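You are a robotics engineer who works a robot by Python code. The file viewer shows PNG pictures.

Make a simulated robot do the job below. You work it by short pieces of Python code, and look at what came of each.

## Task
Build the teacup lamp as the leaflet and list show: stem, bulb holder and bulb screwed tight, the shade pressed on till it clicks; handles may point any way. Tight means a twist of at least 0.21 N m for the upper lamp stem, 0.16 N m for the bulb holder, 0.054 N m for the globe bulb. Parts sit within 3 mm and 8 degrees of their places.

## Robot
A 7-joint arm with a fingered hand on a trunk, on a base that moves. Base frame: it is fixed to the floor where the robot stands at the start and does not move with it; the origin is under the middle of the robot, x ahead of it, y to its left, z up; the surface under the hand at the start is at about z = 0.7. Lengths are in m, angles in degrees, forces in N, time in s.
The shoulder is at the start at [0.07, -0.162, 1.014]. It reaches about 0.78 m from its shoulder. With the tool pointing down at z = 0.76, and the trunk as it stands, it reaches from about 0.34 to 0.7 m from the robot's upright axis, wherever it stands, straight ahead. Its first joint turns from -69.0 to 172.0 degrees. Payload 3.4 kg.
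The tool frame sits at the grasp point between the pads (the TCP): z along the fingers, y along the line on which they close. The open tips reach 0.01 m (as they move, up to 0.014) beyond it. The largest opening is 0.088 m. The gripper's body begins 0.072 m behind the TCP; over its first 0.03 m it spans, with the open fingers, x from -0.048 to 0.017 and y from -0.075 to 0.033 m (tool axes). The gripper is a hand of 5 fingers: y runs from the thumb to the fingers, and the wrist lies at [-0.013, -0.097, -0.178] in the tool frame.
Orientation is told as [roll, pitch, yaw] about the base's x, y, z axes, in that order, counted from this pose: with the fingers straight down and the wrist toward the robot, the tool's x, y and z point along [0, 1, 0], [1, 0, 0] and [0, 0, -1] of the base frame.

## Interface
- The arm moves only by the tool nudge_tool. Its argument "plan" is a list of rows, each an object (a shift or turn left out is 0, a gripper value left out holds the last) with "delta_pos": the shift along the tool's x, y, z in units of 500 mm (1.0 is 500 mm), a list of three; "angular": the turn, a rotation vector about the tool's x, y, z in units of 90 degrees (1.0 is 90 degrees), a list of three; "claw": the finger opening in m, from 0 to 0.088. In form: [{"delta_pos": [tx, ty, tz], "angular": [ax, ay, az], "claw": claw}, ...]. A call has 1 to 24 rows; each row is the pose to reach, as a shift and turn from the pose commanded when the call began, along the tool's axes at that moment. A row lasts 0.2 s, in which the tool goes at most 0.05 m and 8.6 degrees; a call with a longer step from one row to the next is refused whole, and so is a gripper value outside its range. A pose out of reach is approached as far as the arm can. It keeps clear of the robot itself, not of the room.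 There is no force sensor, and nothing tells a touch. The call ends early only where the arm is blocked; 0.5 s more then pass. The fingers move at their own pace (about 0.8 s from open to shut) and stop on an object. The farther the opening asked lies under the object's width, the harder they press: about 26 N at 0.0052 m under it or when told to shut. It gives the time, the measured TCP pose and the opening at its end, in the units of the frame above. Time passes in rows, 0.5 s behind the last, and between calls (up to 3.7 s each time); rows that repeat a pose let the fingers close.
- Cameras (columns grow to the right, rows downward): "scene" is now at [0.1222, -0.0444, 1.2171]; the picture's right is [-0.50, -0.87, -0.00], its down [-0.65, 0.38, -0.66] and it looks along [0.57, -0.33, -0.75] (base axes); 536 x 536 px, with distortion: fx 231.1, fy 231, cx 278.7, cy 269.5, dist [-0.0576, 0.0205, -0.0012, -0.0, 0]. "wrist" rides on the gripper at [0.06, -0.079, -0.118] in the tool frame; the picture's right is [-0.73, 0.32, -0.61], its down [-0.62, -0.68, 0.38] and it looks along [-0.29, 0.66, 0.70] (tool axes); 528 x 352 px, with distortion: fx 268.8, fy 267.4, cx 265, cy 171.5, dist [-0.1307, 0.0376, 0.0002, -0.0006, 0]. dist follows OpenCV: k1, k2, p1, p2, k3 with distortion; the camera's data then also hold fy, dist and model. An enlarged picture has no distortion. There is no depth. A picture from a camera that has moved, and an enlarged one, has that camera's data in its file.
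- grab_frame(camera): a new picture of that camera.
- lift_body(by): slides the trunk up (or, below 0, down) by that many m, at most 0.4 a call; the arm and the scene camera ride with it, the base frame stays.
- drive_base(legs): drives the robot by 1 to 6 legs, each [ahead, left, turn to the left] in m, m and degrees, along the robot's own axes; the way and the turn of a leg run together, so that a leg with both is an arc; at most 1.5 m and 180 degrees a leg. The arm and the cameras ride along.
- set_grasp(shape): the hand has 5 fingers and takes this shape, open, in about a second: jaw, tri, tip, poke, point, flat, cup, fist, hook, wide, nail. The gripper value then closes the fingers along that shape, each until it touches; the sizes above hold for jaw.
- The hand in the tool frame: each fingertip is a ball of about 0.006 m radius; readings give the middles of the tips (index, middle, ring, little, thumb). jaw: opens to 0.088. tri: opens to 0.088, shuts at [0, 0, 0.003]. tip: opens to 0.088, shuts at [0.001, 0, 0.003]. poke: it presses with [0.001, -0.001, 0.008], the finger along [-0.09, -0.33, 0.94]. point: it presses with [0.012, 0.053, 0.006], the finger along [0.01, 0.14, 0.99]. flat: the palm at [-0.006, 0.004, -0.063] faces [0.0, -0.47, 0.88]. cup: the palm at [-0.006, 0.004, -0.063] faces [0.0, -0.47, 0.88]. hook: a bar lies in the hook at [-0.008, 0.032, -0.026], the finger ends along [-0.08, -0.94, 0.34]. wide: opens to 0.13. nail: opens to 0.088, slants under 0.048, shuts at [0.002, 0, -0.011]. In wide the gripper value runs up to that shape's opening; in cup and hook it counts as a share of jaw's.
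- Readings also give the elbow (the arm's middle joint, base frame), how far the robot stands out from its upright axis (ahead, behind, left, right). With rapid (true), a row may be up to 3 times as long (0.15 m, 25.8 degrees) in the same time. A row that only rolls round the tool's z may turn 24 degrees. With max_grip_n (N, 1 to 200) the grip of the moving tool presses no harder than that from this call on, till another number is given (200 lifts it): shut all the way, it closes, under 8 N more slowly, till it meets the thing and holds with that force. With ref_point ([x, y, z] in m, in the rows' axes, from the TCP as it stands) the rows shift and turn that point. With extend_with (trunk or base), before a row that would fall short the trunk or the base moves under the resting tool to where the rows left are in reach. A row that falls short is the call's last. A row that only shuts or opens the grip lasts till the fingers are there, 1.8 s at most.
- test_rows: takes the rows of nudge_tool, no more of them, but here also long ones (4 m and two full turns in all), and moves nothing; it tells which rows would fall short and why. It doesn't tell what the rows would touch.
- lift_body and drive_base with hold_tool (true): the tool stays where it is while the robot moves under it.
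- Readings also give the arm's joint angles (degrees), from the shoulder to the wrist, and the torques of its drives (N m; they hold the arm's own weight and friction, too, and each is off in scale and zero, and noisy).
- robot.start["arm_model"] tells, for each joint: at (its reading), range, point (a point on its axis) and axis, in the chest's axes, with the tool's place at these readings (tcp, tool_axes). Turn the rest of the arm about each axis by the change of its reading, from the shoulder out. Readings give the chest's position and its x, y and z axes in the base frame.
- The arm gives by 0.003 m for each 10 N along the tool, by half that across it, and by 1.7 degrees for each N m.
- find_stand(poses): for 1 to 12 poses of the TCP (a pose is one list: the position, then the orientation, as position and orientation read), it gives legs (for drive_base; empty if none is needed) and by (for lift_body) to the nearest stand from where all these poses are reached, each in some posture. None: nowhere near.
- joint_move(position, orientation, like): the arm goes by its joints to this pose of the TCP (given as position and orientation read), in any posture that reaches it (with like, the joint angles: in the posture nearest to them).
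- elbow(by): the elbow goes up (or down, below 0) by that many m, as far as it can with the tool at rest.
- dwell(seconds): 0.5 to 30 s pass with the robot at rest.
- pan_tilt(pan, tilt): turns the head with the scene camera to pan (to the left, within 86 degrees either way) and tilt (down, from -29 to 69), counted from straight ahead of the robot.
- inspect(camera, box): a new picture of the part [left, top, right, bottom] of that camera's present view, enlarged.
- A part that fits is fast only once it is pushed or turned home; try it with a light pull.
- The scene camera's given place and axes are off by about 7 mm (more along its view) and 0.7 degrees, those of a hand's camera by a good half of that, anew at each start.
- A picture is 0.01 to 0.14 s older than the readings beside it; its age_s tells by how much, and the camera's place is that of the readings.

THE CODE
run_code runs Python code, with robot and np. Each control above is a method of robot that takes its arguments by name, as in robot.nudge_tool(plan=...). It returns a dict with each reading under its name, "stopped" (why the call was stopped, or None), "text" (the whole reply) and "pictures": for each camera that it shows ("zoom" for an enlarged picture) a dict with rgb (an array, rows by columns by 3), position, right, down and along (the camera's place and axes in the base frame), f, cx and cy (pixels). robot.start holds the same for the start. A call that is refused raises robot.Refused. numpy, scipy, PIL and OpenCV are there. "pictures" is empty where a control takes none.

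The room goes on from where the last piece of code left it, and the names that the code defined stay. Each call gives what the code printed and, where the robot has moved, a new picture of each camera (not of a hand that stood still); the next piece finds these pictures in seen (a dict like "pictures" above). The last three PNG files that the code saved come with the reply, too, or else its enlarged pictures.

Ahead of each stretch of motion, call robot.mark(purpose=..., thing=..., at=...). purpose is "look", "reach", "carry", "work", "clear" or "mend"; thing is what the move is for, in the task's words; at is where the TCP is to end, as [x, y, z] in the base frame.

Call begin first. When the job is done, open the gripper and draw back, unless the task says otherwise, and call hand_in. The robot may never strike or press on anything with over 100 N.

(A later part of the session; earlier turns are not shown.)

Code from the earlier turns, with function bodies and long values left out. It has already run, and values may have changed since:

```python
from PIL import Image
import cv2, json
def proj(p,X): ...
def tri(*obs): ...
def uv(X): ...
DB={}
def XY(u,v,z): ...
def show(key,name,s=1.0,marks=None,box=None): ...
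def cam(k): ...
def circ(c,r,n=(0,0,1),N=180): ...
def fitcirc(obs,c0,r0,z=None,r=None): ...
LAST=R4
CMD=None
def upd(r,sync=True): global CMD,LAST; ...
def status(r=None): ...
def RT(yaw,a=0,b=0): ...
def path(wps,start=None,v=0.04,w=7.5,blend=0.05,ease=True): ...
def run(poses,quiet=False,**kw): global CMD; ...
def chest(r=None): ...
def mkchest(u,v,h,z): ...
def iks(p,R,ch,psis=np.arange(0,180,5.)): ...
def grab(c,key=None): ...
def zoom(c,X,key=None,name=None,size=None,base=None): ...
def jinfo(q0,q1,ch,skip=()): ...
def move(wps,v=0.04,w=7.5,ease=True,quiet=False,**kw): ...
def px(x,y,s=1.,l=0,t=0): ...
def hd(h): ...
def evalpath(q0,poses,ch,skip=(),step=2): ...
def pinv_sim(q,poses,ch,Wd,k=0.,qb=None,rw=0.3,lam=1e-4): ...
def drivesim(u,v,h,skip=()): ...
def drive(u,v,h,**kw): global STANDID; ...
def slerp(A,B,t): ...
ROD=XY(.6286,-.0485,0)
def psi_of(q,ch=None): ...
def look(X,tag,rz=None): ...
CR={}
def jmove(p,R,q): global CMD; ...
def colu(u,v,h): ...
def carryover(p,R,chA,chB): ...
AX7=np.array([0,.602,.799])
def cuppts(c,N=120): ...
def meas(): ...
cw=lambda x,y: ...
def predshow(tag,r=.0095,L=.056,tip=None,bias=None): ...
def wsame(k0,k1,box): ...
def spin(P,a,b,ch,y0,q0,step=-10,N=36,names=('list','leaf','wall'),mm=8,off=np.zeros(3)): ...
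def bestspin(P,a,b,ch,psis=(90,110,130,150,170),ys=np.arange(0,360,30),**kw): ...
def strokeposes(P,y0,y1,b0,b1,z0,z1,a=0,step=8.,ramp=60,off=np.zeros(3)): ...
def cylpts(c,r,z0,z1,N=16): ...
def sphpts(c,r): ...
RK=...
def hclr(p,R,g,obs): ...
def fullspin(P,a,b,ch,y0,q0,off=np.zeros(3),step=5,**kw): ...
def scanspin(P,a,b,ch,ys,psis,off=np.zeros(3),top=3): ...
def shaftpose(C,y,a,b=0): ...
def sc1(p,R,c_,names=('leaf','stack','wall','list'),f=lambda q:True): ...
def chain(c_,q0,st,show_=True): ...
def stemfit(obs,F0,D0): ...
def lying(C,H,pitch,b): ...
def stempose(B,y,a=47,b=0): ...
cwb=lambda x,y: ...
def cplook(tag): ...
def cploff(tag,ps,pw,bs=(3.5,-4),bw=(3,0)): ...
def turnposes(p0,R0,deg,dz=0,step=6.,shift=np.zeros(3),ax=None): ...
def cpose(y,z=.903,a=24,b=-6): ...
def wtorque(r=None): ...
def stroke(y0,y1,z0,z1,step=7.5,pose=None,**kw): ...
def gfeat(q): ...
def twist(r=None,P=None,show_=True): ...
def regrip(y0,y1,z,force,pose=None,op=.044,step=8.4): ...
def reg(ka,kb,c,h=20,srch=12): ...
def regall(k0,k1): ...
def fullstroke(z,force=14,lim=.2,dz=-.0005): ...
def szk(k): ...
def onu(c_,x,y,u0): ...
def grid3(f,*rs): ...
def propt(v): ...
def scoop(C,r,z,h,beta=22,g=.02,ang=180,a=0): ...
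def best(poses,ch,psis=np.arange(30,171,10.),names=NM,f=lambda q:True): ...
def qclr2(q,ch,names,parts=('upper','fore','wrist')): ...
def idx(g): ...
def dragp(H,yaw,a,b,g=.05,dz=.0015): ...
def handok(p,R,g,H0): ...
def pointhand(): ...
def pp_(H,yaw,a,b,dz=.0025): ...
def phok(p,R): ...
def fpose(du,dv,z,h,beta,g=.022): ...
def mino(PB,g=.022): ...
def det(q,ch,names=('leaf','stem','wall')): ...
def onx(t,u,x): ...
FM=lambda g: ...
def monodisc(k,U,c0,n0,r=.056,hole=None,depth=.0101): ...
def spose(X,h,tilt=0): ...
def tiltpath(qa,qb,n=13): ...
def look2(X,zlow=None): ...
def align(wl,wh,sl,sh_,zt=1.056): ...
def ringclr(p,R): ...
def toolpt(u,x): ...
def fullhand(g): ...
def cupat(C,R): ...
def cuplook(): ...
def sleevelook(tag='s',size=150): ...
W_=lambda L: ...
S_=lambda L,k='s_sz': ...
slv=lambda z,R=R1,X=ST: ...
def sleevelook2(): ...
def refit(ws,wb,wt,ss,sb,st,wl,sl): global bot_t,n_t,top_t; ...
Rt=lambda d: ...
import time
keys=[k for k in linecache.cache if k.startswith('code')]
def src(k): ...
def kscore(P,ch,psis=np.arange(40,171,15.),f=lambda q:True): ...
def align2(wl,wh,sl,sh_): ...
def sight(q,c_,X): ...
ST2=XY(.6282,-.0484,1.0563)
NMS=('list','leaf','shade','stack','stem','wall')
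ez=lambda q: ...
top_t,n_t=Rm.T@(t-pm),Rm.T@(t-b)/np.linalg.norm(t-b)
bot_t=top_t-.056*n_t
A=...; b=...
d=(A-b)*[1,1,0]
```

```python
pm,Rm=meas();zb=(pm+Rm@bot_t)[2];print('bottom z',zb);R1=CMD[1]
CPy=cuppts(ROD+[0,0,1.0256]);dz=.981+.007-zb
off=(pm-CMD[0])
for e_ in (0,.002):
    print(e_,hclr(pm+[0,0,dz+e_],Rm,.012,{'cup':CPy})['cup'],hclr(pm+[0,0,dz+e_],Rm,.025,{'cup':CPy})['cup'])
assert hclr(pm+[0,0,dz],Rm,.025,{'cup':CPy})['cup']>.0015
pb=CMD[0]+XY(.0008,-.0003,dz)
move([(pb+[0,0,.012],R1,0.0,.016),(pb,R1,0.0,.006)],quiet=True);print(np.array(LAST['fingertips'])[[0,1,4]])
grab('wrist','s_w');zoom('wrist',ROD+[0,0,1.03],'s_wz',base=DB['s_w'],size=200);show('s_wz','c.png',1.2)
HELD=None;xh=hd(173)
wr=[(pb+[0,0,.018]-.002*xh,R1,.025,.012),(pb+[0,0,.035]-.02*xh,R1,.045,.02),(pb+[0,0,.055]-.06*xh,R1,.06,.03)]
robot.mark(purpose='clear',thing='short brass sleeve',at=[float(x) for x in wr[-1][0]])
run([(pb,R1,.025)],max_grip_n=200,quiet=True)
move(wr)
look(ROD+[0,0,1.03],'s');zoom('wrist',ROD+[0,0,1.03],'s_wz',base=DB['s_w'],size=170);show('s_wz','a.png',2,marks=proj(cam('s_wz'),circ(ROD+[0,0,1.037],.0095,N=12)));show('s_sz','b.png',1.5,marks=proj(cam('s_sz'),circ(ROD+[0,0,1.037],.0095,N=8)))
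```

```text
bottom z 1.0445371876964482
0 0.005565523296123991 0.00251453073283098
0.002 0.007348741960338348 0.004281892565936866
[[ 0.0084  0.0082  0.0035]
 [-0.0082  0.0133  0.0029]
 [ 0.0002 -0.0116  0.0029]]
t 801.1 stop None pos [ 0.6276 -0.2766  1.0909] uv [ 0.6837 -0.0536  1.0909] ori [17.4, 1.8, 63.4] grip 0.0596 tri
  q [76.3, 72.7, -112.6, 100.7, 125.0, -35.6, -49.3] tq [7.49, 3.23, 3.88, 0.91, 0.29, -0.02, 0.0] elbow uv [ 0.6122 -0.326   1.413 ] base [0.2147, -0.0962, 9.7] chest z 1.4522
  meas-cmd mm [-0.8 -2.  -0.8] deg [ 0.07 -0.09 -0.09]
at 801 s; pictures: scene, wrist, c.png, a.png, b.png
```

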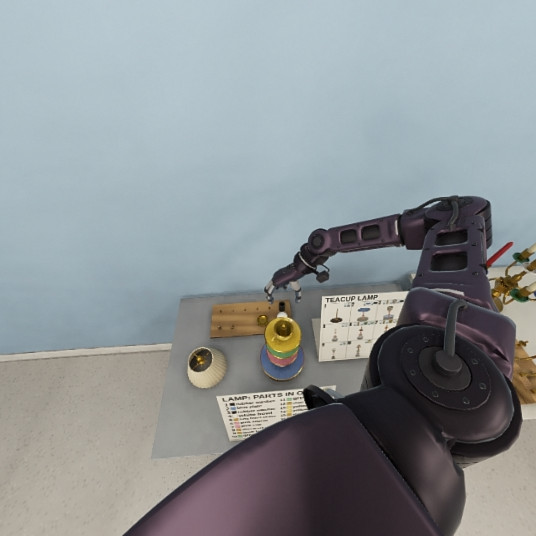

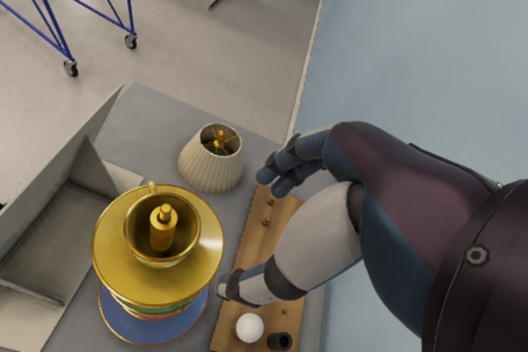

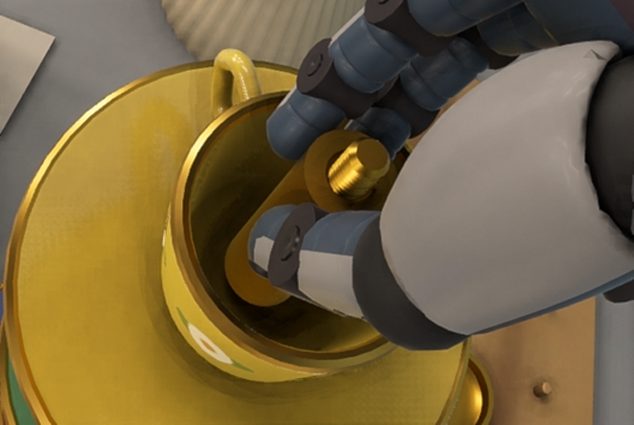

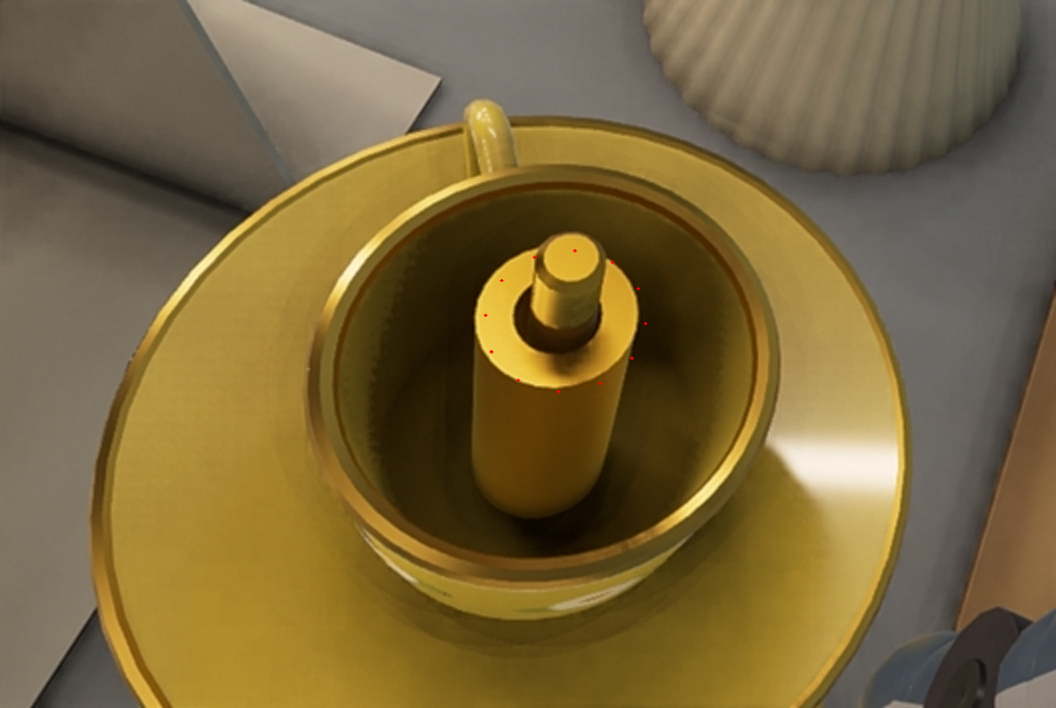

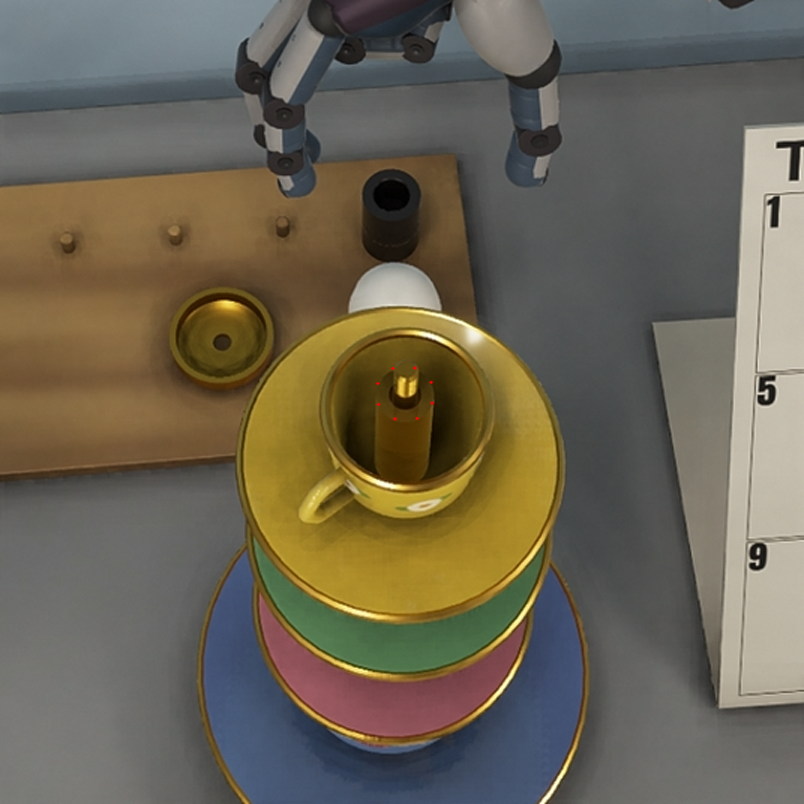

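```python
print('sleeve top',uv(tri((cam('s_wz'),*cw(557,318)),(cam('s_sz'),*px(405,397,1.5)))[0]),'stem top',uv(tri((cam('s_wz'),*cw(571,258)),(cam('s_sz'),*px(406,372,1.5)))[0]))
COL=XY(.805,.02,.722)
zoom('scene',COL,'c_sz',size=45);show('c_sz','a.png',1.5,marks=proj(cam('c_sz'),circ(COL,.027,N=16)))
zoom('wrist',XY(.82,-.07,.76),'b_wz',size=88);show('b_wz','b.png',1.5)
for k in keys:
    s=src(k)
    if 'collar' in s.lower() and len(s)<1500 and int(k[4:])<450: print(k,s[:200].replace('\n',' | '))
```

```text
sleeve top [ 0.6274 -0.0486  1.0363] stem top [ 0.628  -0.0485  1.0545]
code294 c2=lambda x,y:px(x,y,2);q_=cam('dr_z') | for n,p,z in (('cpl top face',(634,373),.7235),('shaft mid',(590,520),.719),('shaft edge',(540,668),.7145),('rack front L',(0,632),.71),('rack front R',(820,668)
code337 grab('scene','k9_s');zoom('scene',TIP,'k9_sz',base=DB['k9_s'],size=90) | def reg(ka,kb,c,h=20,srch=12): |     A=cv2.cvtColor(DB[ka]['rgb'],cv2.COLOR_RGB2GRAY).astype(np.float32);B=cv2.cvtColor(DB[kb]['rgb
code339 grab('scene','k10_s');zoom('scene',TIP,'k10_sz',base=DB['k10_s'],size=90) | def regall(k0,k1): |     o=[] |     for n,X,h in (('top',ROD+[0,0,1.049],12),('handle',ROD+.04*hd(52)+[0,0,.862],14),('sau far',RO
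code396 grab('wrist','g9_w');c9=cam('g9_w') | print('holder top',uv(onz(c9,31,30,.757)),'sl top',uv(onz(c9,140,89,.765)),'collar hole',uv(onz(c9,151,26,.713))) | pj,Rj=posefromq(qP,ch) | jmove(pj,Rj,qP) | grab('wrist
at 801 s; pictures: a.png, b.png
```

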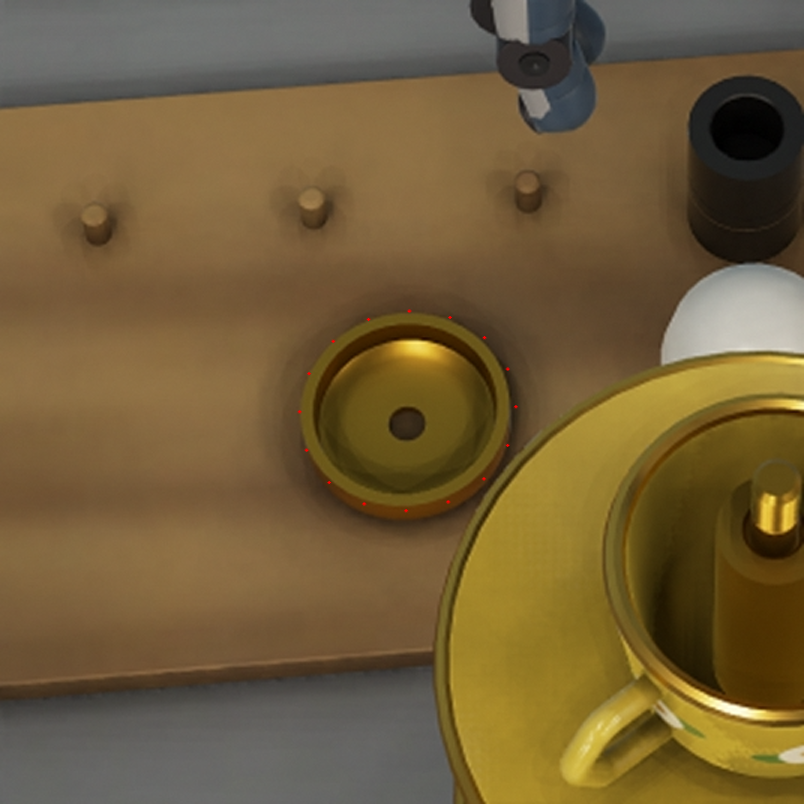

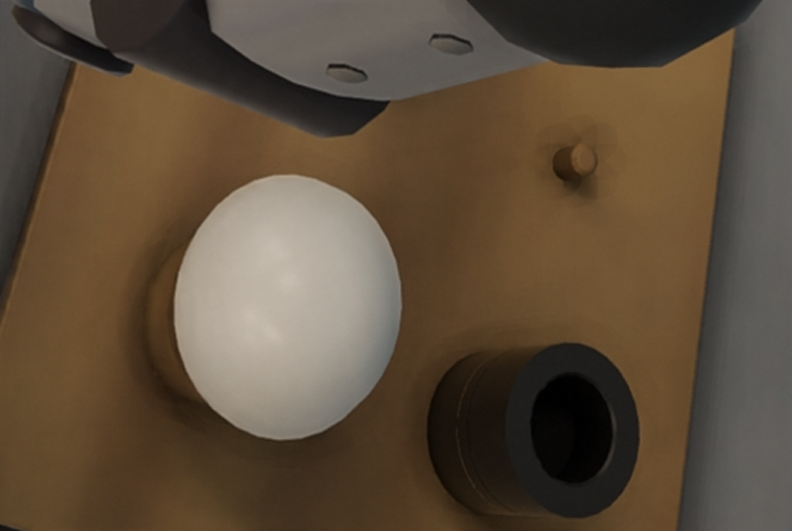

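```python
def views(X,minres=1.2):
    o=[]
    for k,p in DB.items():
        try:
            q=cam(k);d=X-np.array(q['position']);z=d@np.array(q['along'])
            if z<.05: continue
            u=proj(q,X);H_,W2=p['rgb'].shape[:2]
            if not(20<u[0]<W2-20 and 20<u[1]<H_-20): continue
            res=p['f']/z/1000
            if res>minres: o.append((round(np.degrees(np.arcsin(-d[2]/np.linalg.norm(d)))),round(res,1),k))
        except Exception as ex: pass
    return sorted(o)
V=views(XY(.805,.02,.718),.9);print(V)
def sheet(ks,X,half_m,name,size=330):
    ims=[]
    for k in ks:
        q=cam(k);u=proj(q,X);z=(X-np.array(q['position']))@np.array(q['along']);h=int(half_m*DB[k]['f']/z)+1
        im=cv2.copyMakeBorder(DB[k]['rgb'],h,h,h,h,cv2.BORDER_CONSTANT)[int(u[1]):int(u[1])+2*h,int(u[0]):int(u[0])+2*h]
        im=np.ascontiguousarray(cv2.resize(im,(size,size),interpolation=cv2.INTER_CUBIC));cv2.putText(im,k,(4,16),0,.6,(255,0,0),1);ims.append(im)
    while len(ims)%3: ims.append(np.zeros_like(ims[0]))
    Image.fromarray(np.vstack([np.hstack(ims[i:i+3]) for i in range(0,len(ims),3)])).save(name)
sheet([v[2] for v in V[:9]],XY(.805,.02,.718),.04,'a.png')
```

```text
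[(22, np.float64(2.0), 'r7_w'), (24, np.float64(1.2), 'W22'), (27, np.float64(1.1), 'W21'), (28, np.float64(1.2), 'w31r'), (31, np.float64(2.0), 'r9_w'), (31, np.float64(2.0), 'r9b_w'), (45, np.float64(1.2), 'g7_w'), (48, np.float64(1.7), 'w25'), (49, np.float64(1.6), 's3_rackR'), (49, np.float64(1.6), 's3_rod'), (50, np.float64(1.3), 's39'), (50, np.float64(1.3), 's4_rackL'), (50, np.float64(1.3), 's4_rod'), (50, np.float64(1.4), 's31k'), (50, np.float64(1.4), 's31r'), (50, np.float64(1.6), 's10'), (50, np.float64(1.6), 's11'), (50, np.float64(1.6), 's12'), (50, np.float64(1.6), 's13'), (50, np.float64(1.6), 's14'), (50, np.float64(1.6), 's15'), (50, np.float64(1.6), 's16'), (50, np.float64(1.6), 's17'), (50, np.float64(1.6), 's18'), (50, np.float64(1.6), 's18w'), (50, np.float64(1.6), 's5_rackL'), (50, np.float64(1.6), 's5_rackR'), (50, np.float64(1.6), 's5_rod'), (54, np.float64(1.5), 's20'), (54, np.float64(1.5), 's25'), (54, np.float64(1.5), 's26'), (57, np.float64(1.5), 'rk_s'), (57, np.float64(2.1), 'w4_rackR'), (59, np.float64(1.4), 'g8_sz'), (59, np.float64(1.4), 'st3_w'), (59, np.float64(1.4), 'st4_w'), (61, np.float64(1.4), 'st5_w'), (61, np.float64(1.5), 'dr_z'), (61, np.float64(1.5), 'r3_w'), (61, np.float64(1.6), 'pc10_sz'), (61, np.float64(1.6), 'pc1_sz'), (61, np.float64(1.6), 'pc6_sz'), (61, np.float64(1.6), 'pc7_sz'), (61, np.float64(1.6), 'pc8_sz'), (61, np.float64(1.6), 'pc9_sz'), (61, np.float64(1.6), 's1_sz'), (61, np.float64(1.6), 's3_sz'), (61, np.float64(1.6), 's4_sz'), (61, np.float64(1.6), 's5_sz'), (61, np.float64(1.6), 's6_sz'), (61, np.float64(1.6), 'st0_sz'), (61, np.float64(1.6), 'st1_sr'), (61, np.float64(1.6), 'st1_sz'), (61, np.float64(1.6), 'st2_sz'), (61, np.float64(1.6), 'st3_sz'), (61, np.float64(1.6), 'st4_sz'), (61, np.float64(1.6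), 'st5_sz'), (61, np.float64(2.0), 'w8_rack'), (61, np.float64(2.3), 'r3_wa'), (62, np.float64(1.6), 'r10_sz'), (62, np.float64(1.6), 'r11_sz'), (62, np.float64(1.6), 'r12_sz'), (62, np.float64(1.6), 'r13_sz'), (62, np.float64(1.6), 'r14_sz'), (62, np.float64(1.6), 'r15_sz'), (62, np.float64(1.6), 'r1_sz'), (62, np.float64(1.6), 'r2_sz'), (62, np.float64(1.6), 'r3_sz'), (62, np.float64(1.6), 'r4_sz'), (62, np.float64(1.6), 'r5_sz'), (62, np.float64(1.6), 'r6_sz'), (62, np.float64(1.6), 'r7_sz'), (62, np.float64(1.6), 'r8_sz'), (62, np.float64(1.6), 'r9_sz'), (63, np.float64(1.4), 'r4_w'), (63, np.float64(1.5), 'r_sz'), (63, np.float64(2.2), 'r4_wa'), (64, np.float64(1.3), 'r2_w'), (64, np.float64(1.3), 's_sz'), (64, np.float64(1.5), 'k10_sz'), (64, np.float64(1.5), 'k11_sz'), (64, np.float64(1.5), 'k12_sz'), (64, np.float64(1.5), 'k13_sz'), (64, np.float64(1.5), 'k14_sz'), (64, np.float64(1.5), 'k15_sz'), (64, np.float64(1.5), 'k1_sz'), (64, np.float64(1.5), 'k2_sz'), (64, np.float64(1.5), 'k9_sz'), (64, np.float64(1.5), 'r16_sz'), (64, np.float64(2.7), 'c_sz'), (67, np.float64(1.1), 'r1_w'), (67, np.float64(1.4), 'st_sz'), (67, np.float64(1.9), 'w5_rackR'), (67, np.float64(2.1), 'r1_wz'), (68, np.float64(1.1), 'st2_w'), (68, np.float64(3.1), 'st2_wz'), (71, np.float64(1.0), 'st1_w'), (71, np.float64(2.7), 'st1_wz'), (76, np.float64(1.0), 'g9_w')]
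at 801 s; pictures: a.png
```

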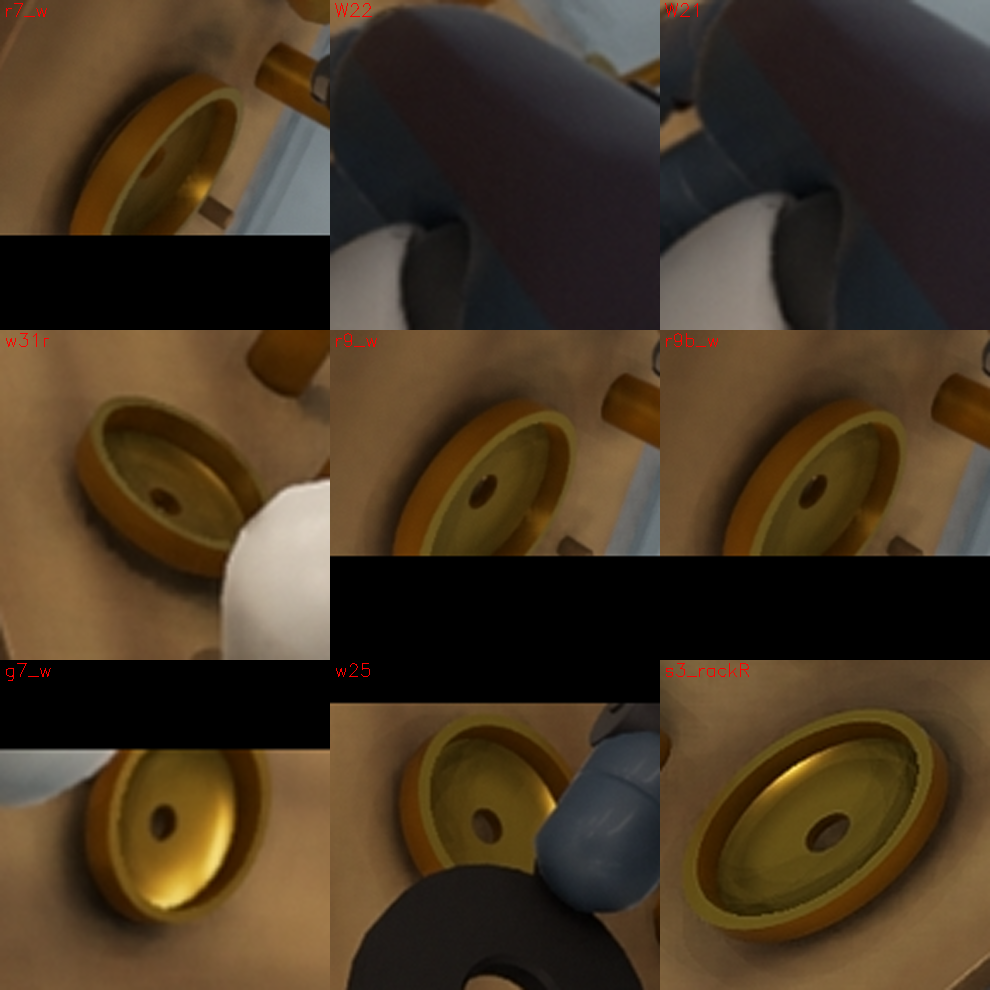

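```python
U=[px(x,y,1.5) for x,y in ((301,410),(315,360),(355,323),(407,313),(460,325),(498,360),(511,408),(497,460),(458,495),(406,507),(352,494),(314,458))]
for z in (.722,.7235,.725):
    c_,r_,e=fitcirc({'c_sz':np.array(U)},COL,.027,z=z);print(z,uv(c_),r_,e)
c_,r_,e=fitcirc({'c_sz':np.array(U)},COL,.027,z=.7235)
X=c_.copy()
for k,nm in (('r9_w','a.png'),('r7_w','b.png'),('w31r','c.png')):
    q=cam(k);u=proj(q,X);h=70 if k!='w31r' else 45;H_,W2=DB[k]['rgb'].shape[:2];l=int(min(max(u[0]-h,0),W2-2*h));t=int(min(max(u[1]-h,0),H_-2*h))
    s=6 if k!='w31r' else 9;CR[k]=(s,l,t)
    show(k,nm,s,box=(l,t,l+2*h,t+2*h),marks=np.vstack([proj(q,circ(X,r_,N=24)),proj(q,circ(X-[0,0,.008],r_,N=24)),proj(q,circ(np.r_[X[:2],.713],.0046,N=8))]))
```

```text
0.722 [0.8052 0.0203 0.722 ] 0.026418157438932582 0.00038421398003172857
0.7235 [0.8045 0.0202 0.7235] 0.02637608264805298 0.0003836020580566438
0.725 [0.8038 0.0202 0.725 ] 0.026334007776182382 0.000382990136253496
at 801 s; pictures: a.png, b.png, c.png
```

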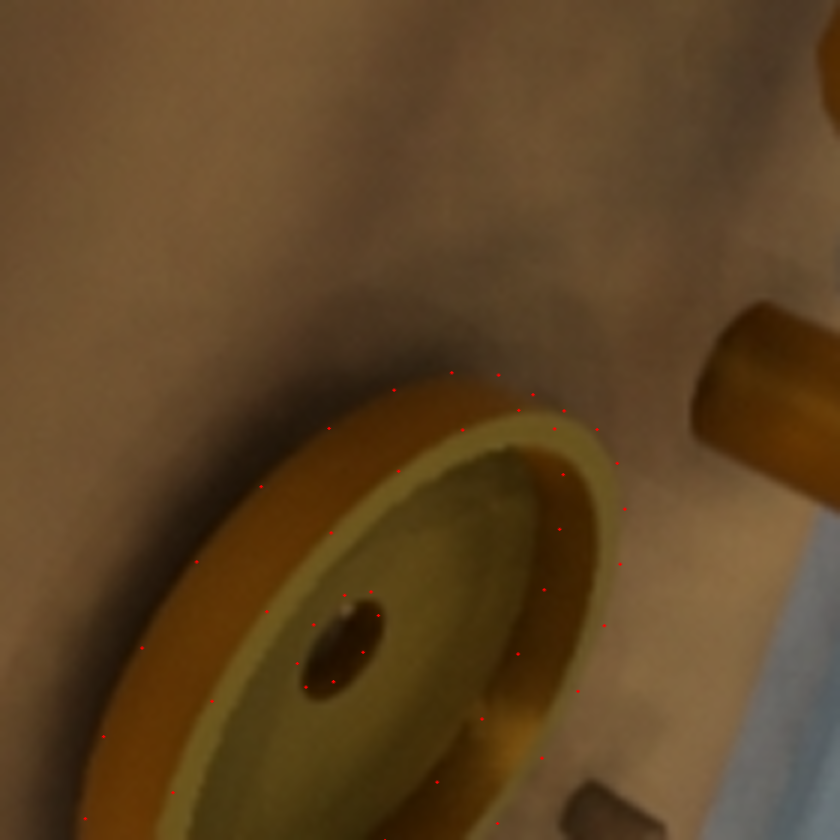

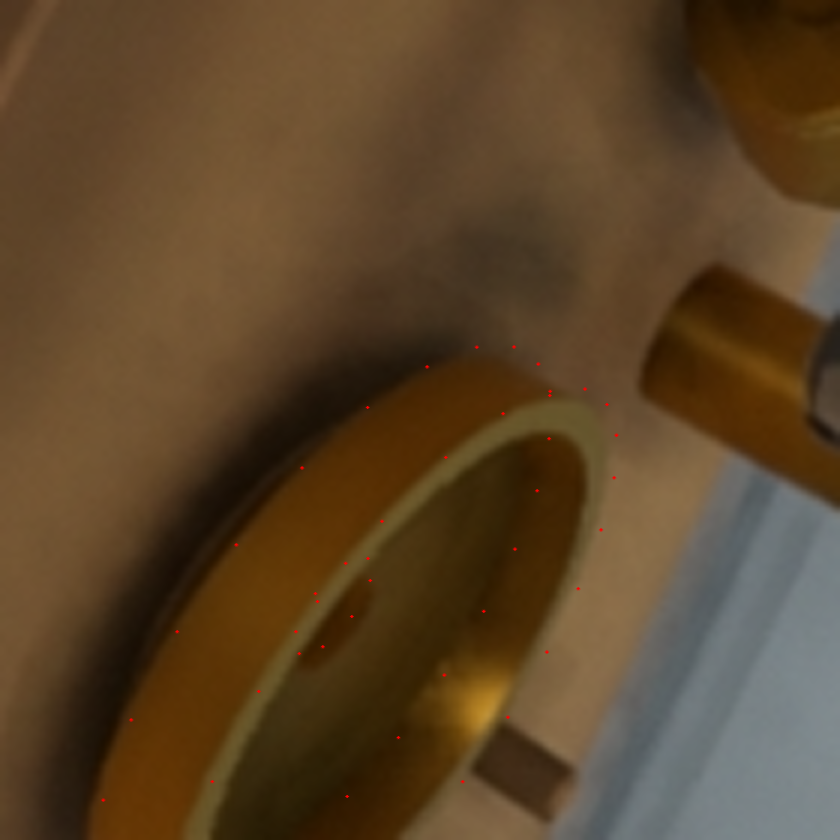

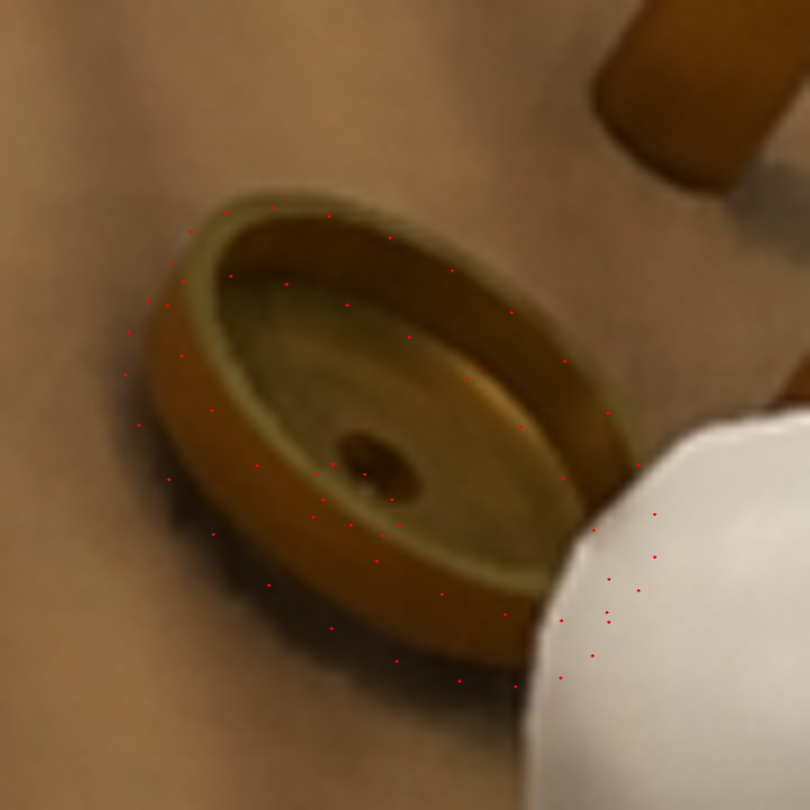

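```python
COL=XY(.8042,.0202,.7245);print({k:(uv(v.mean(0)).round(3).tolist(),len(v)) for k,v in RK.items()})
ch=chest();q0=np.array(LAST['joint angles']);GC_=np.array([0,0,.003])
OBS={k:RK[k] for k in ('holder','bulb','stand','pegs','stack')}
res=[]
for a in (5,12,20):
  for y in (20,35,50,65):
    R=RT(y,a,-2);p=np.r_[COL[:2],.720]-R@GC_
    h=hclr(p,R,.068,OBS);h.pop('floor')
    o=[]
    for zt in (1.22,1.27,1.32):
        c_=(np.r_[ch[0][:2],zt],ch[1]);o.append(best([(p,R),(p+[0,0,.05],R)],c_,psis=np.arange(80,151,10.),names=NMS)+(zt,))
    print(a,y,{k:round(v,3) for k,v in h.items() if v<.04},str(max(o,key=lambda x:x[0])).replace('np.float64','').replace('.0,',','))
```

```text
{'holder': ([0.859, -0.069, 0.733], 328), 'bulb': ([0.792, -0.065, 0.764], 240), 'col': ([0.806, 0.021, 0.716], 104), 'pegs': ([0.826, 0.131, 0.719], 192), 'stand': ([0.793, -0.064, 0.723], 104), 'stack': ([0.628, -0.048, 0.872], 564), 'shade': ([0.627, 0.252, 0.754], 156)}
5 20 {'holder': 0.039, 'bulb': 0.026, 'pegs': 0.033, 'stack': 0.006} ((-9.3), 110, (-0.016), [[56, 45, -104, 76, 22, -31, 92.0], [64, 50, -107, 87, 26, -37, 90.0]], 1.22)
5 35 {'bulb': 0.024, 'pegs': 0.032, 'stack': 0.022} ((-0.1), 110, (-0.0), [[55, 46, -102, 72, 35, -19, 65.0], [63, 51, -105, 83, 37, -25, 65.0]], 1.22)
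5 50 {'bulb': 0.021, 'stand': 0.034, 'pegs': 0.035, 'stack': 0.021} ((7.3), 120, (0.012), [[62, 44, -113, 66, 86, -8, 9.0], [71, 49, -118, 78, 68, -12, 30.0]], 1.22)
5 65 {'bulb': 0.019, 'stand': 0.027, 'stack': 0.024} ((12.4), 120, (0.021), [[61, 42, -112, 57, 145, -18, -62.0], [70, 48, -116, 70, 128, -16, -42.0]], 1.22)
12 20 {'holder': 0.033, 'bulb': 0.017, 'stand': 0.037, 'pegs': 0.028, 'stack': 0.014} ((-2.5), 120, (-0.004), [[62, 45, -115, 74, 15, -21, 109.0], [71, 50, -120, 85, 21, -25, 105.0]], 1.22)
12 35 {'bulb': 0.016, 'stand': 0.039, 'pegs': 0.025, 'stack': 0.032} ((7.8), 100, (0.013), [[46, 47, -85, 68, 62, -17, 32.0], [51, 53, -86, 80, 56, -23, 41.0]], 1.22)
12 50 {'bulb': 0.015, 'stand': 0.032, 'pegs': 0.029, 'stack': 0.031} ((13.3), 120, (0.022), [[60, 43, -111, 59, 144, -13, -46.0], [69, 49, -115, 72, 120, -12, -19.0]], 1.22)
12 65 {'bulb': 0.017, 'stand': 0.026, 'pegs': 0.035, 'stack': 0.039} ((13.4), 130, (0.022), [[63, 37, -121, 47, -7, 28, 101.0], [74, 44, -127, 62, -13, 23, 110.0]], 1.22)
20 20 {'holder': 0.024, 'bulb': 0.005, 'stand': 0.032, 'pegs': 0.022, 'stack': 0.028} ((5.0), 130, (0.008), [[65, 44, -125, 70, -18, -12, 152.0], [75, 49, -131, 82, -2, -15, 138.0]], 1.22)
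20 35 {'holder': 0.032, 'bulb': 0.006, 'stand': 0.035, 'pegs': 0.018, 'stack': 0.037} ((13.4), 130, (0.022), [[63, 43, -122, 61, 29, 7, 92.0], [74, 48, -128, 74, 23, 2, 100.0]], 1.22)
20 50 {'holder': 0.034, 'bulb': 0.009, 'stand': 0.029, 'pegs': 0.022} ((14.2), 130, (0.024), [[61, 39, -120, 49, 2, 24, 107.0], [72, 46, -126, 64, -4, 19, 115.0]], 1.22)
20 65 {'holder': 0.036, 'bulb': 0.015, 'stand': 0.025, 'pegs': 0.028} ((2.6), 140, (0.004), [[60, 30, -129, 27, 8, 46, 98.0], [74, 38, -135, 51, 7, 37, 100.0]], 1.22)
at 801 s; pictures: none, as the robot has not moved
```

```python
HOL=XY(.859,-.070,.757);BUL=XY(.7925,-.065,.762)
res=[];t0=time.time()
PS=np.arange(90,151,15.)
for u,v,h in ((.24,-.08,30),(.24,-.08,45),(.28,-.06,35),(.30,-.11,37),(.26,-.12,30),(.26,-.12,45),(.30,-.18,37),(.24,-.16,35),(.28,-.15,50),(.24,-.16,50),(.2,-.14,45)):
    if colu(u,v,h)>.268: print('no',u,v,h);continue
    o=[]
    for X,a,b,ys in ((np.r_[COL[:2],.720],12,-2,(35,50,65)),(HOL-[0,0,.012],5,-6,(20,45,70,110)),(BUL,5,-6,(20,45,70,110))):
        o.append(max((best([(X,RT(y,a,b)),(X+[0,0,.05],RT(y,a,b))],mkchest(u,v,h,zt),psis=PS,names=NMS)[:3]+(y,zt) for y in ys for zt in (1.22,1.28)),key=lambda x:x[0]))
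    print(u,v,h,str(o).replace('np.float64',''))
print(time.time()-t0)
```

```text
0.24 -0.08 30 [((13.5), 120, (0.022), 65, 1.22), ((6.1), 135, (0.01), 20, 1.28), ((11.2), 120, (0.019), 20, 1.28)]
0.24 -0.08 45 [((16.8), 135, (0.028), 65, 1.22), ((6.5), 135, (0.011), 20, 1.28), ((17.4), 135, (0.029), 110, 1.28)]
0.28 -0.06 35 [((19.1), 135, (0.036), 65, 1.28), ((15.2), 135, (0.025), 110, 1.22), ((17.2), 135, (0.031), 110, 1.28)]
no 0.3 -0.11 37
0.26 -0.12 30 [((12.6), 120, (0.021), 35, 1.22), ((3.6), 135, (0.006), 20, 1.28), ((13.0), 135, (0.022), 110, 1.28)]
0.26 -0.12 45 [((20.8), 135, (0.035), 65, 1.28), ((11.6), 135, (0.025), 110, 1.22), ((17.6), 135, (0.029), 110, 1.28)]
no 0.3 -0.18 37
0.24 -0.16 35 [((12.5), 135, (0.023), 65, 1.22), ((3.1), 135, (0.005), 20, 1.28), ((11.2), 120, (0.019), 20, 1.28)]
no 0.28 -0.15 50
0.24 -0.16 50 [((14.3), 105, (0.024), 50, 1.28), ((5.0), 135, (0.008), 70, 1.22), ((15.0), 135, (0.025), 110, 1.28)]
0.2 -0.14 45 [((12.8), 105, (0.021), 50, 1.22), ((7.5), 135, (0.013), 20, 1.28), ((11.3), 135, (0.019), 20, 1.28)]
6.517974138259888
at 801 s; pictures: none, as the robot has not moved
```

```python
def pickbest(X,a,b,ys,st,zts=(1.2,1.24,1.28,1.32),PS=np.arange(100,156,8.)):
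    o=[]
    for y in ys:
        R=RT(y,a,b)
        for zt in zts:
            c_=mkchest(*st,zt)
            for psi,q,m in iks(X,R,c_,PS):
                if q[1]>85 or q[5]<0 and abs(q[4])>150 or m<10 or q[3]<22: continue
                c=qclr2(q,c_,NMS);o.append((round(min(c,abs(q[5])/400),3),round(c,3),y,zt,int(psi),q.round().tolist()))
    return max(o) if o else None
t0=time.time()
for st in ((.235,-.02,29),(.29,-.02,30),(.29,-.06,35),(.29,-.02,42),(.28,-.06,48),(.29,-.11,37),(.27,-.02,55),(.26,-.08,60)):
    print(st,round(colu(*st),3))
    for nm,X,a,b,ys in (('col',np.r_[COL[:2],.720],12,-2,(35,50,65,80)),('hol',HOL-[0,0,.012],4,-6,(-20,10,40,70,100,130)),('bul',BUL,4,-6,(10,40,70,100,130))):
        print('    ',nm,str(pickbest(X,a,b,ys,st)).replace('np.float64','').replace('.0,',','))
print(time.time()-t0)
```

```text
(0.235, -0.02, 29) 0.194
     col ((0.027), (0.027), 65, 1.2, 132, [68, 40, -125, 54, -5, 26, 101.0])
     hol ((0.027), (0.027), 10, 1.28, 132, [59, 40, -120, 50, 48, -12, 84.0])
     bul ((0.042), (0.042), 130, 1.24, 140, [64, 32, -129, 24, -19, 70, 50.0])
(0.29, -0.02, 30) 0.251
     col ((0.044), (0.044), 80, 1.24, 140, [64, 37, -132, 53, 7, 30, 79.0])
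     hol ((0.041), (0.041), -20, 1.2, 132, [80, 50, -136, 91, 34, -48, 134.0])
     bul ((0.056), (0.056), 130, 1.32, 148, [53, 29, -132, 23, -10, 61, 44.0])
(0.29, -0.06, 35) 0.259
     col ((0.044), (0.044), 80, 1.28, 148, [56, 30, -135, 37, 22, 35, 74.0])
     hol ((0.043), (0.043), -20, 1.24, 132, [71, 47, -131, 83, 34, -48, 138.0])
     bul ((0.055), (0.055), 130, 1.32, 148, [55, 32, -132, 30, -9, 56, 47.0])
(0.29, -0.02, 42) 0.271
     col ((0.054), (0.054), 80, 1.24, 148, [62, 52, -133, 61, 22, 28, 66.0])
     hol ((0.043), (0.043), -20, 1.2, 132, [73, 68, -129, 96, 29, -49, 135.0])
     bul ((0.063), (0.063), 130, 1.32, 148, [49, 47, -122, 39, -13, 53, 44.0])
(0.28, -0.06, 48) 0.271
     col ((0.052), (0.052), 80, 1.24, 148, [60, 53, -131, 59, 23, 28, 68.0])
     hol ((0.043), (0.043), -20, 1.24, 140, [68, 62, -132, 86, 29, -44, 144.0])
     bul ((0.061), (0.061), 130, 1.32, 148, [47, 48, -119, 37, -12, 53, 45.0])
(0.29, -0.11, 37) 0.262
     col ((0.042), (0.042), 80, 1.28, 140, [54, 26, -129, 31, 12, 35, 83.0])
     hol ((0.045), (0.045), -20, 1.24, 132, [72, 42, -133, 80, 39, -49, 140.0])
     bul ((0.05), (0.05), 130, 1.32, 148, [55, 28, -134, 26, -6, 56, 51.0])
(0.27, -0.02, 55) 0.273
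     col ((0.056), (0.056), 80, 1.24, 148, [43, 66, -111, 58, 16, 32, 68.0])
     hol ((0.039), (0.039), 100, 1.24, 148, [36, 66, -101, 37, -4, 54, 60.0])
     bul ((0.065), (0.065), 130, 1.32, 148, [31, 56, -98, 31, -15, 59, 40.0])
(0.26, -0.08, 60) 0.272
     col ((0.053), (0.053), 80, 1.24, 148, [45, 64, -113, 55, 19, 31, 70.0])
     hol ((0.041), (0.041), -20, 1.2, 140, [71, 79, -131, 92, 32, -44, 140.0])
     bul ((0.06), (0.06), 130, 1.32, 148, [32, 53, -100, 26, -12, 60, 43.0])
9.330682754516602
at 801 s; pictures: none, as the robot has not moved
```

```python
t0=time.time()
for st in ((.29,-.04,34),(.22,-.04,30),(.15,-.04,30),(.22,-.1,34),(.1,-.04,20)):
    c_=mkchest(*st,1.45)
    for z in (1.078,1.135):
        for a,b in ((0,-6),):
            o=scanspin(ROD+[0,0,z],a,b,c_,(90,),(75,95,115),top=2)
            print(st,z,a,b,str(o).replace('np.float64','').replace('array','').replace('.,',',').replace('  ',' '))
print(time.time()-t0)
```

```text
(0.29, -0.04, 34) 1.078 0 -6 [(115, 200, 85, 115, (2.1), 31, ([ 73,  58, -110, 119,  96, -73, -110.]), ([ 52,  81, -101, 136,  34, -34,  24.]))]
(0.29, -0.04, 34) 1.135 0 -6 []
(0.22, -0.04, 30) 1.078 0 -6 [(175, 195, 20, 115, (2.3), 26, ([ 83,  51, -119, 101, 108, -72, -123.]), ([ 56,  68, -100, 134,  17, -71,  95.])), (115, 145, 30, 95, (1.7), 43, ([ 37, 62, -60, 106, 95, -73, -83.]), ([ 9, 64, -44, 133, 21, -70, 63.]))]
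(0.22, -0.04, 30) 1.135 0 -6 [(75, 135, 60, 95, (1.7), 47, ([ 43, 68, -59, 114, 99, -71, -69.]), ([ 30, 78, -57, 135, 47, -52, 33.])), (45, 105, 60, 75, (1.3), 65, ([ 9, 63, -21, 122, 82, -71, -39.]), ([ -4, 60, -12, 135, 50, -70, 15.]))]
(0.15, -0.04, 30) 1.078 0 -6 [(165, 170, 5, 115, (2.6), 24, ([ 78,  52, -110,  83, 117, -72, -120.]), ([ 63,  65, -100, 122,  27, -71, 101.])), (120, 135, 15, 95, (1.8), 40, ([ 48, 60, -67, 90, 102, -71, -86.]), ([ 28, 64, -57, 122, 26, -71, 75.]))]
(0.15, -0.04, 30) 1.135 0 -6 [(160, 165, 5, 115, (2.4), 28, ([ 93,  55, -121,  90, 124, -71, -114.]), ([ 90,  66, -121, 129,  36, -71, 104.])), (110, 130, 20, 95, (1.8), 45, ([ 57, 66, -72, 97, 106, -70, -77.]), ([ 46, 71, -69, 128, 36, -70, 73.]))]
(0.22, -0.1, 34) 1.078 0 -6 [(180, 210, 30, 115, (2.5), 22, ([ 86,  42, -123,  98, 110, -72, -129.]), ([ 60,  63, -102, 132,  20, -69,  91.])), (120, 155, 35, 95, (1.7), 43, ([ 52, 57, -76, 102, 98, -71, -85.]), ([ 26, 62, -61, 131, 21, -72, 68.]))]
(0.22, -0.1, 34) 1.135 0 -6 [(95, 150, 55, 95, (1.7), 47, ([ 60, 62, -78, 110, 103, -71, -76.]), ([ 46, 72, -73, 136, 39, -60, 51.])), (55, 115, 60, 75, (1.3), 64, ([ 24, 61, -35, 119, 83, -72, -41.]), ([ 10, 60, -27, 135, 44, -72, 27.]))]
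(0.1, -0.04, 20) 1.078 0 -6 [(125, 130, 5, 95, (2.0), 38, ([ 66, 42, -86, 67, 110, -71, -94.]), ([ 55, 50, -81, 105, 33, -71, 80.])), (90, 110, 20, 75, (1.5), 54, ([ 50, 44, -59, 76, 92, -71, -71.]), ([ 35, 47, -52, 105, 32, -70, 49.]))]
(0.1, -0.04, 20) 1.135 0 -6 [(115, 125, 10, 95, (1.8), 43, ([ 73, 47, -88, 76, 113, -71, -83.]), ([ 69, 54, -89, 112, 42, -70, 77.])), (75, 100, 25, 75, (1.5), 59, ([ 54, 49, -59, 87, 92, -70, -53.]), ([ 45, 52, -56, 111, 42, -72, 47.]))]
3.9734270572662354
at 801 s; pictures: none, as the robot has not moved
```

```python
t0=time.time()
for st in ((.29,-.04,34),(.24,-.04,30),(.19,-.05,30),(.14,-.05,30)):
    c_=mkchest(*st,1.45)
    for z,abs_ in ((1.078,((0,-12),(0,-18))),(1.135,((0,-18),(4,-28)))):
        for a,b in abs_:
            o=scanspin(ROD+[0,0,z],a,b,c_,(110,),(110,120,130),top=1)
            print(st,z,a,b,str(o).replace('np.float64','').replace('array','').replace('.,',',').replace('  ',' '))
print(time.time()-t0,AX7)
```

```text
(0.29, -0.04, 34) 1.078 0 -12 [(115, 205, 90, 110, (1.6), 40, ([ 74,  59, -112, 124,  87, -72, -107.]), ([ 56,  78, -102, 135,  44, -42,  15.]))]
(0.29, -0.04, 34) 1.078 0 -18 [(160, 250, 90, 110, (1.3), 47, ([ 86,  51, -131, 132,  72, -73, -131.]), ([ 66,  73, -110, 136,  46, -49,  19.]))]
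(0.29, -0.04, 34) 1.135 0 -18 []
(0.29, -0.04, 34) 1.135 4 -28 []
(0.24, -0.04, 30) 1.078 0 -12 [(240, 260, 20, 120, (1.8), 30, ([ 95,  39, -139, 119,  83, -70, -151.]), ([ 66,  66, -110, 135,  25, -70,  97.]))]
(0.24, -0.04, 30) 1.078 0 -18 [(235, 250, 15, 110, (1.4), 44, ([ 88,  48, -128, 121,  79, -73, -145.]), ([ 62,  66, -101, 132,  35, -72,  95.]))]
(0.24, -0.04, 30) 1.135 0 -18 [(175, 230, 55, 110, (1.3), 47, ([ 99,  52, -129, 125,  92, -73, -131.]), ([ 90,  71, -120, 136,  51, -56,  51.]))]
(0.24, -0.04, 30) 1.135 4 -28 [(275, 260, -15, 110, (1.1), 56, ([ 105,  54, -139, 136,  71, -68, -145.]), ([ 87,  69, -116, 135,  58, -72, 121.]))]
(0.19, -0.05, 30) 1.078 0 -12 [(225, 230, 5, 120, (2.0), 27, ([ 90,  43, -128, 102,  98, -72, -146.]), ([ 71,  62, -110, 126,  33, -72, 106.]))]
(0.19, -0.05, 30) 1.078 0 -18 [(265, 260, -5, 120, (1.6), 34, ([ 95,  44, -136, 112,  83, -68, -162.]), ([ 76,  60, -113, 123,  44, -71, 112.]))]
(0.19, -0.05, 30) 1.135 0 -18 [(200, 205, 5, 110, (1.4), 46, ([ 95,  53, -122, 111, 101, -73, -123.]), ([ 88,  65, -115, 129,  51, -72,  99.]))]
(0.19, -0.05, 30) 1.135 4 -28 [(300, 265, -35, 110, (1.1), 55, ([ 102,  56, -131, 125,  76, -70, -162.]), ([ 89,  65, -116, 125,  65, -72, 133.]))]
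(0.14, -0.05, 30) 1.078 0 -12 [(180, 175, -5, 110, (1.9), 34, ([ 78,  51, -109,  86, 109, -72, -118.]), ([ 68,  61, -101, 116,  40, -73, 105.]))]
(0.14, -0.05, 30) 1.078 0 -18 [(275, 245, -30, 120, (1.7), 31, ([ 91,  45, -129,  98,  92, -71, -164.]), ([ 82,  56, -117, 111,  55, -72, 128.]))]
(0.14, -0.05, 30) 1.135 0 -18 [(195, 185, -10, 110, (1.5), 45, ([ 92,  53, -117,  98, 107, -73, -117.]), ([ 91,  61, -116, 118,  58, -71, 106.]))]
(0.14, -0.05, 30) 1.135 4 -28 [(325, 420, 95, 110, (1.2), 49, ([ 102,  57, -131, 104, -90,  49, -163.]), ([ 94,  57, -119, 102, -86,  57, 159.]))]
7.9714086055755615 [0.    0.602 0.799]
at 801 s; pictures: none, as the robot has not moved
```

```python
S4=(.288,-.04,34);cH=mkchest(*S4,1.45);q0=np.array(LAST['joint angles']);ch=chest()
print(drivesim(*S4))
for YC_,a,zt,psi_ in ((75,12,1.25,142),(80,12,1.26,144),(70,14,1.25,140)):
    R=RT(YC_,a,-2);p=np.r_[COL[:2],.720]-R@GC_;c_=mkchest(*S4,zt);up=np.array([0,0,1.45-zt])
    qg=[q for psi,q,m in iks(p,R,c_,(psi_,)) if q[1]<85 and q[5]>0][0]
    qp=pinv_sim(qg,path([(p+[0,0,.05],R)],start=(p,R),v=.015),c_,None)[-1]
    h=hclr(p,R,.068,OBS);h.pop('floor')
    print(YC_,qg.round(),det(qg,c_,NMS),qp.round(),det(qp,c_,NMS),{k:round(v,3) for k,v in h.items() if v<.04},jinfo(q0,qp,cH))
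    for y1 in (85,105):
        R1=RT(y1,a,-2);w=[(XY(.76,0,1.06),slerp(R,R1,.5)),(XY(.68,-.03,1.095),R1),(ROD+[0,0,1.085],R1),(ROD+[0,0,1.047],R1)]
        Q,m,w_,e=evalpath(qp,path(w,start=(p+[0,0,.05]+up,R)),cH,('stem','ycup','stack'),2);print('    ',y1,Q[-1].round(),m,w_,'q2',Q[:,1].max().round(),'q6',np.abs(Q[:,5]).min().round(),'step',np.abs(np.diff(Q,axis=0)).max().round(),sight(Q[-1],cH,ST2))
```

```text
drive clearance (0.061, 'stem', 'tips') legs 0.143
(0.061, np.float64(0.14337685725175164))
75 [  63.   40. -133.   56.   17.   25.   76.] {'le-fo': 42} [  75.   45. -138.   70.   15.   20.   79.] {} {'bulb': 0.017, 'stand': 0.025, 'pegs': 0.037} (np.float64(0.062), np.float64(0.973), np.float64(0.225), (0.085, 'wall', 'palm2'))
     85 [  94.   68. -156.  122.   -2.   -6.   74.] -22 (0.052, 'ysau', 'tips') q2 68.0 q6 1.0 step 10.0 (np.float64(0.042), 'palm2')
     105 [  99.   58. -162.  117.   -7.    7.   71.] -22 (0.052, 'ysau', 'tips') q2 58.0 q6 7.0 step 9.0 (np.float64(0.04), 'palm2')
80 [  61.   36. -133.   48.   15.   32.   75.] {} [  72.   43. -138.   65.   13.   25.   78.] {} {'bulb': 0.018, 'stand': 0.024, 'pegs': 0.039} (np.float64(0.071), np.float64(0.963), np.float64(0.248), (0.077, 'wall', 'palm2'))
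     85 [  94.   68. -156.  122.   -4.   -6.   76.] -22 (0.052, 'ysau', 'tips') q2 68.0 q6 0.0 step 11.0 (np.float64(0.042), 'palm2')
     105 [  99.   58. -162.  117.   -9.    7.   72.] -22 (0.052, 'ysau', 'tips') q2 58.0 q6 7.0 step 9.0 (np.float64(0.04), 'palm2')
70 [  62.   41. -130.   56.   17.   23.   79.] {'le-fo': 36} [  73.   46. -136.   71.   15.   18.   82.] {} {'bulb': 0.017, 'stand': 0.025, 'pegs': 0.034} (np.float64(0.062), np.float64(0.973), np.float64(0.222), (0.084, 'wall', 'palm2'))
     85 [  94.   67. -156.  121.   -3.   -3.   77.] -22 (0.052, 'ysau', 'tips') q2 67.0 q6 2.0 step 9.0 (np.float64(0.044), 'palm2')
     105 [  99.   57. -162.  115.   -9.   10.   74.] -21 (0.052, 'ysau', 'tips') q2 57.0 q6 10.0 step 9.0 (np.float64(0.042), 'palm2')
at 801 s; pictures: none, as the robot has not moved
```

```python
YC_=78;Rc_=RT(YC_,12,-2);ZC=1.255;pC=np.r_[COL[:2],.720]-Rc_@GC_;c_=mkchest(*S4,ZC);up=np.array([0,0,1.45-ZC])
qg=[q for psi,q,m in iks(pC,Rc_,c_,(143,)) if q[1]<85 and q[5]>0][0]
qp=pinv_sim(qg,path([(pC+[0,0,.06],Rc_)],start=(pC,Rc_),v=.015),c_,None)[-1]
S5=(.20,-.05,30);c5=mkchest(*S5,1.45);R1=RT(85,12,-2);pj,Rj=carryover(ROD+[0,0,1.09],R1,c5,cH)
Q,m,w_,e=evalpath(qp,path([(pj,Rj)],start=(pC+[0,0,.06]+up,Rc_)),cH,(),2);Q2=pinv_sim(Q[-1],path([(ROD+[0,0,1.047],R1)],start=(ROD+[0,0,1.09],R1),v=.02),c5,None);print(uv(pj),Q[-1].round(),m,w_,Q2[-1].round(),np.abs(Q[:,5]).min(),sight(Q2[-1],c5,ST2))
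robot.mark(purpose='reach',thing='brass collar',at=[float(x) for x in pC])
drive(*S4)
ch=chest();pre=pC+[0,0,.06+ch[0][2]-ZC];qp=min([q for psi,q,m in iks(pre,Rc_,ch,(psi_of(qp),)) if q[1]<85 and q[5]>0],key=lambda q:np.abs(q-qp).sum())
ji=jinfo(np.array(LAST['joint angles']),qp,ch);print(qp.round(),ji);assert ji[3][0]>.04
jmove(pre,Rc_,qp)
c_=(np.r_[chest()[0][:2],ZC],chest()[1]);q1=np.array(LAST['joint angles']);print(det(q1,c_,NMS),qclr2(q1,c_,NMS));assert qclr2(q1,c_,NMS)>.035
upd(robot.lift_body(by=ZC-LAST['chest position'][2]));status()
look(COL,'c');zoom('wrist',COL,'c_wz',base=DB['c_w'],size=160)
show('c_wz','a.png',1.5,marks=proj(cam('c_wz'),circ(COL,.0264,N=24)));show('c_sz','b.png',1.5,marks=proj(cam('c_sz'),circ(COL,.0264,N=12)))
```

```text
[ 0.7155 -0.0086  1.09  ] [ 109.   55. -163.  109.    4.   12.   82.] -16 (0.078, 'stack', 'tips') [  96.   55. -154.  103.    4.   11.   78.] 11.52147599534347 (np.float64(0.048), 'palm2')
t 802.8 stop None pos [ 0.6842 -0.2765  1.0929] uv [ 0.7371 -0.0348  1.0929] ori [17.4, 1.9, 68.3] grip 0.0594 tri
  q [76.4, 72.7, -112.7, 100.8, 124.7, -35.6, -49.0] tq [7.37, 2.03, 3.69, 0.85, 0.33, 0.13, -0.05] elbow uv [ 0.6842 -0.3115  1.4141] base [0.2602, -0.1348, 14.8] chest z 1.4518
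  meas-cmd mm [0. 0. 0.] deg [0. 0. 0.]
  base uv [ 0.2905 -0.0407  0.    ] 34.1
[  76.   44. -141.   70.   15.   22.   79.] (np.float64(0.062), np.float64(0.98), np.float64(0.226), (0.084, 'wall', 'palm2'))
t 805.5 stop None pos [ 0.7658 -0.246   0.9804] uv [0.8041 0.0209 0.9804] ori [12.0, 2.1, 58.7] grip 0.0594 tri
  q [76.9, 44.1, -140.8, 70.5, 14.3, 21.3, 79.5] tq [10.72, 2.15, 2.55, -0.62, 0.32, 0.19, -0.03] elbow uv [ 0.7308 -0.1779  1.3788] base [0.2602, -0.1348, 14.8] chest z 1.451
  meas-cmd mm [-0.5  1.   0.7] deg [-0.09  0.05 -0.  ]
{} 0.07156585053113107
t 808.4 stop None pos [ 0.7661 -0.2461  0.7844] uv [0.8044 0.0209 0.7844] ori [12.0, 2.1, 58.7] grip 0.0594 tri
  q [77.0, 44.3, -140.5, 70.6, 13.5, 21.2, 80.2] tq [10.05, 2.46, 2.54, -0.56, 0.14, 0.17, -0.06] elbow uv [ 0.7348 -0.1789  1.1819] base [0.2602, -0.1348, 14.8] chest z 1.2535
  meas-cmd mm [0. 0. 0.] deg [0. 0. 0.]
at 808 s; pictures: scene, wrist, a.png, b.png
```

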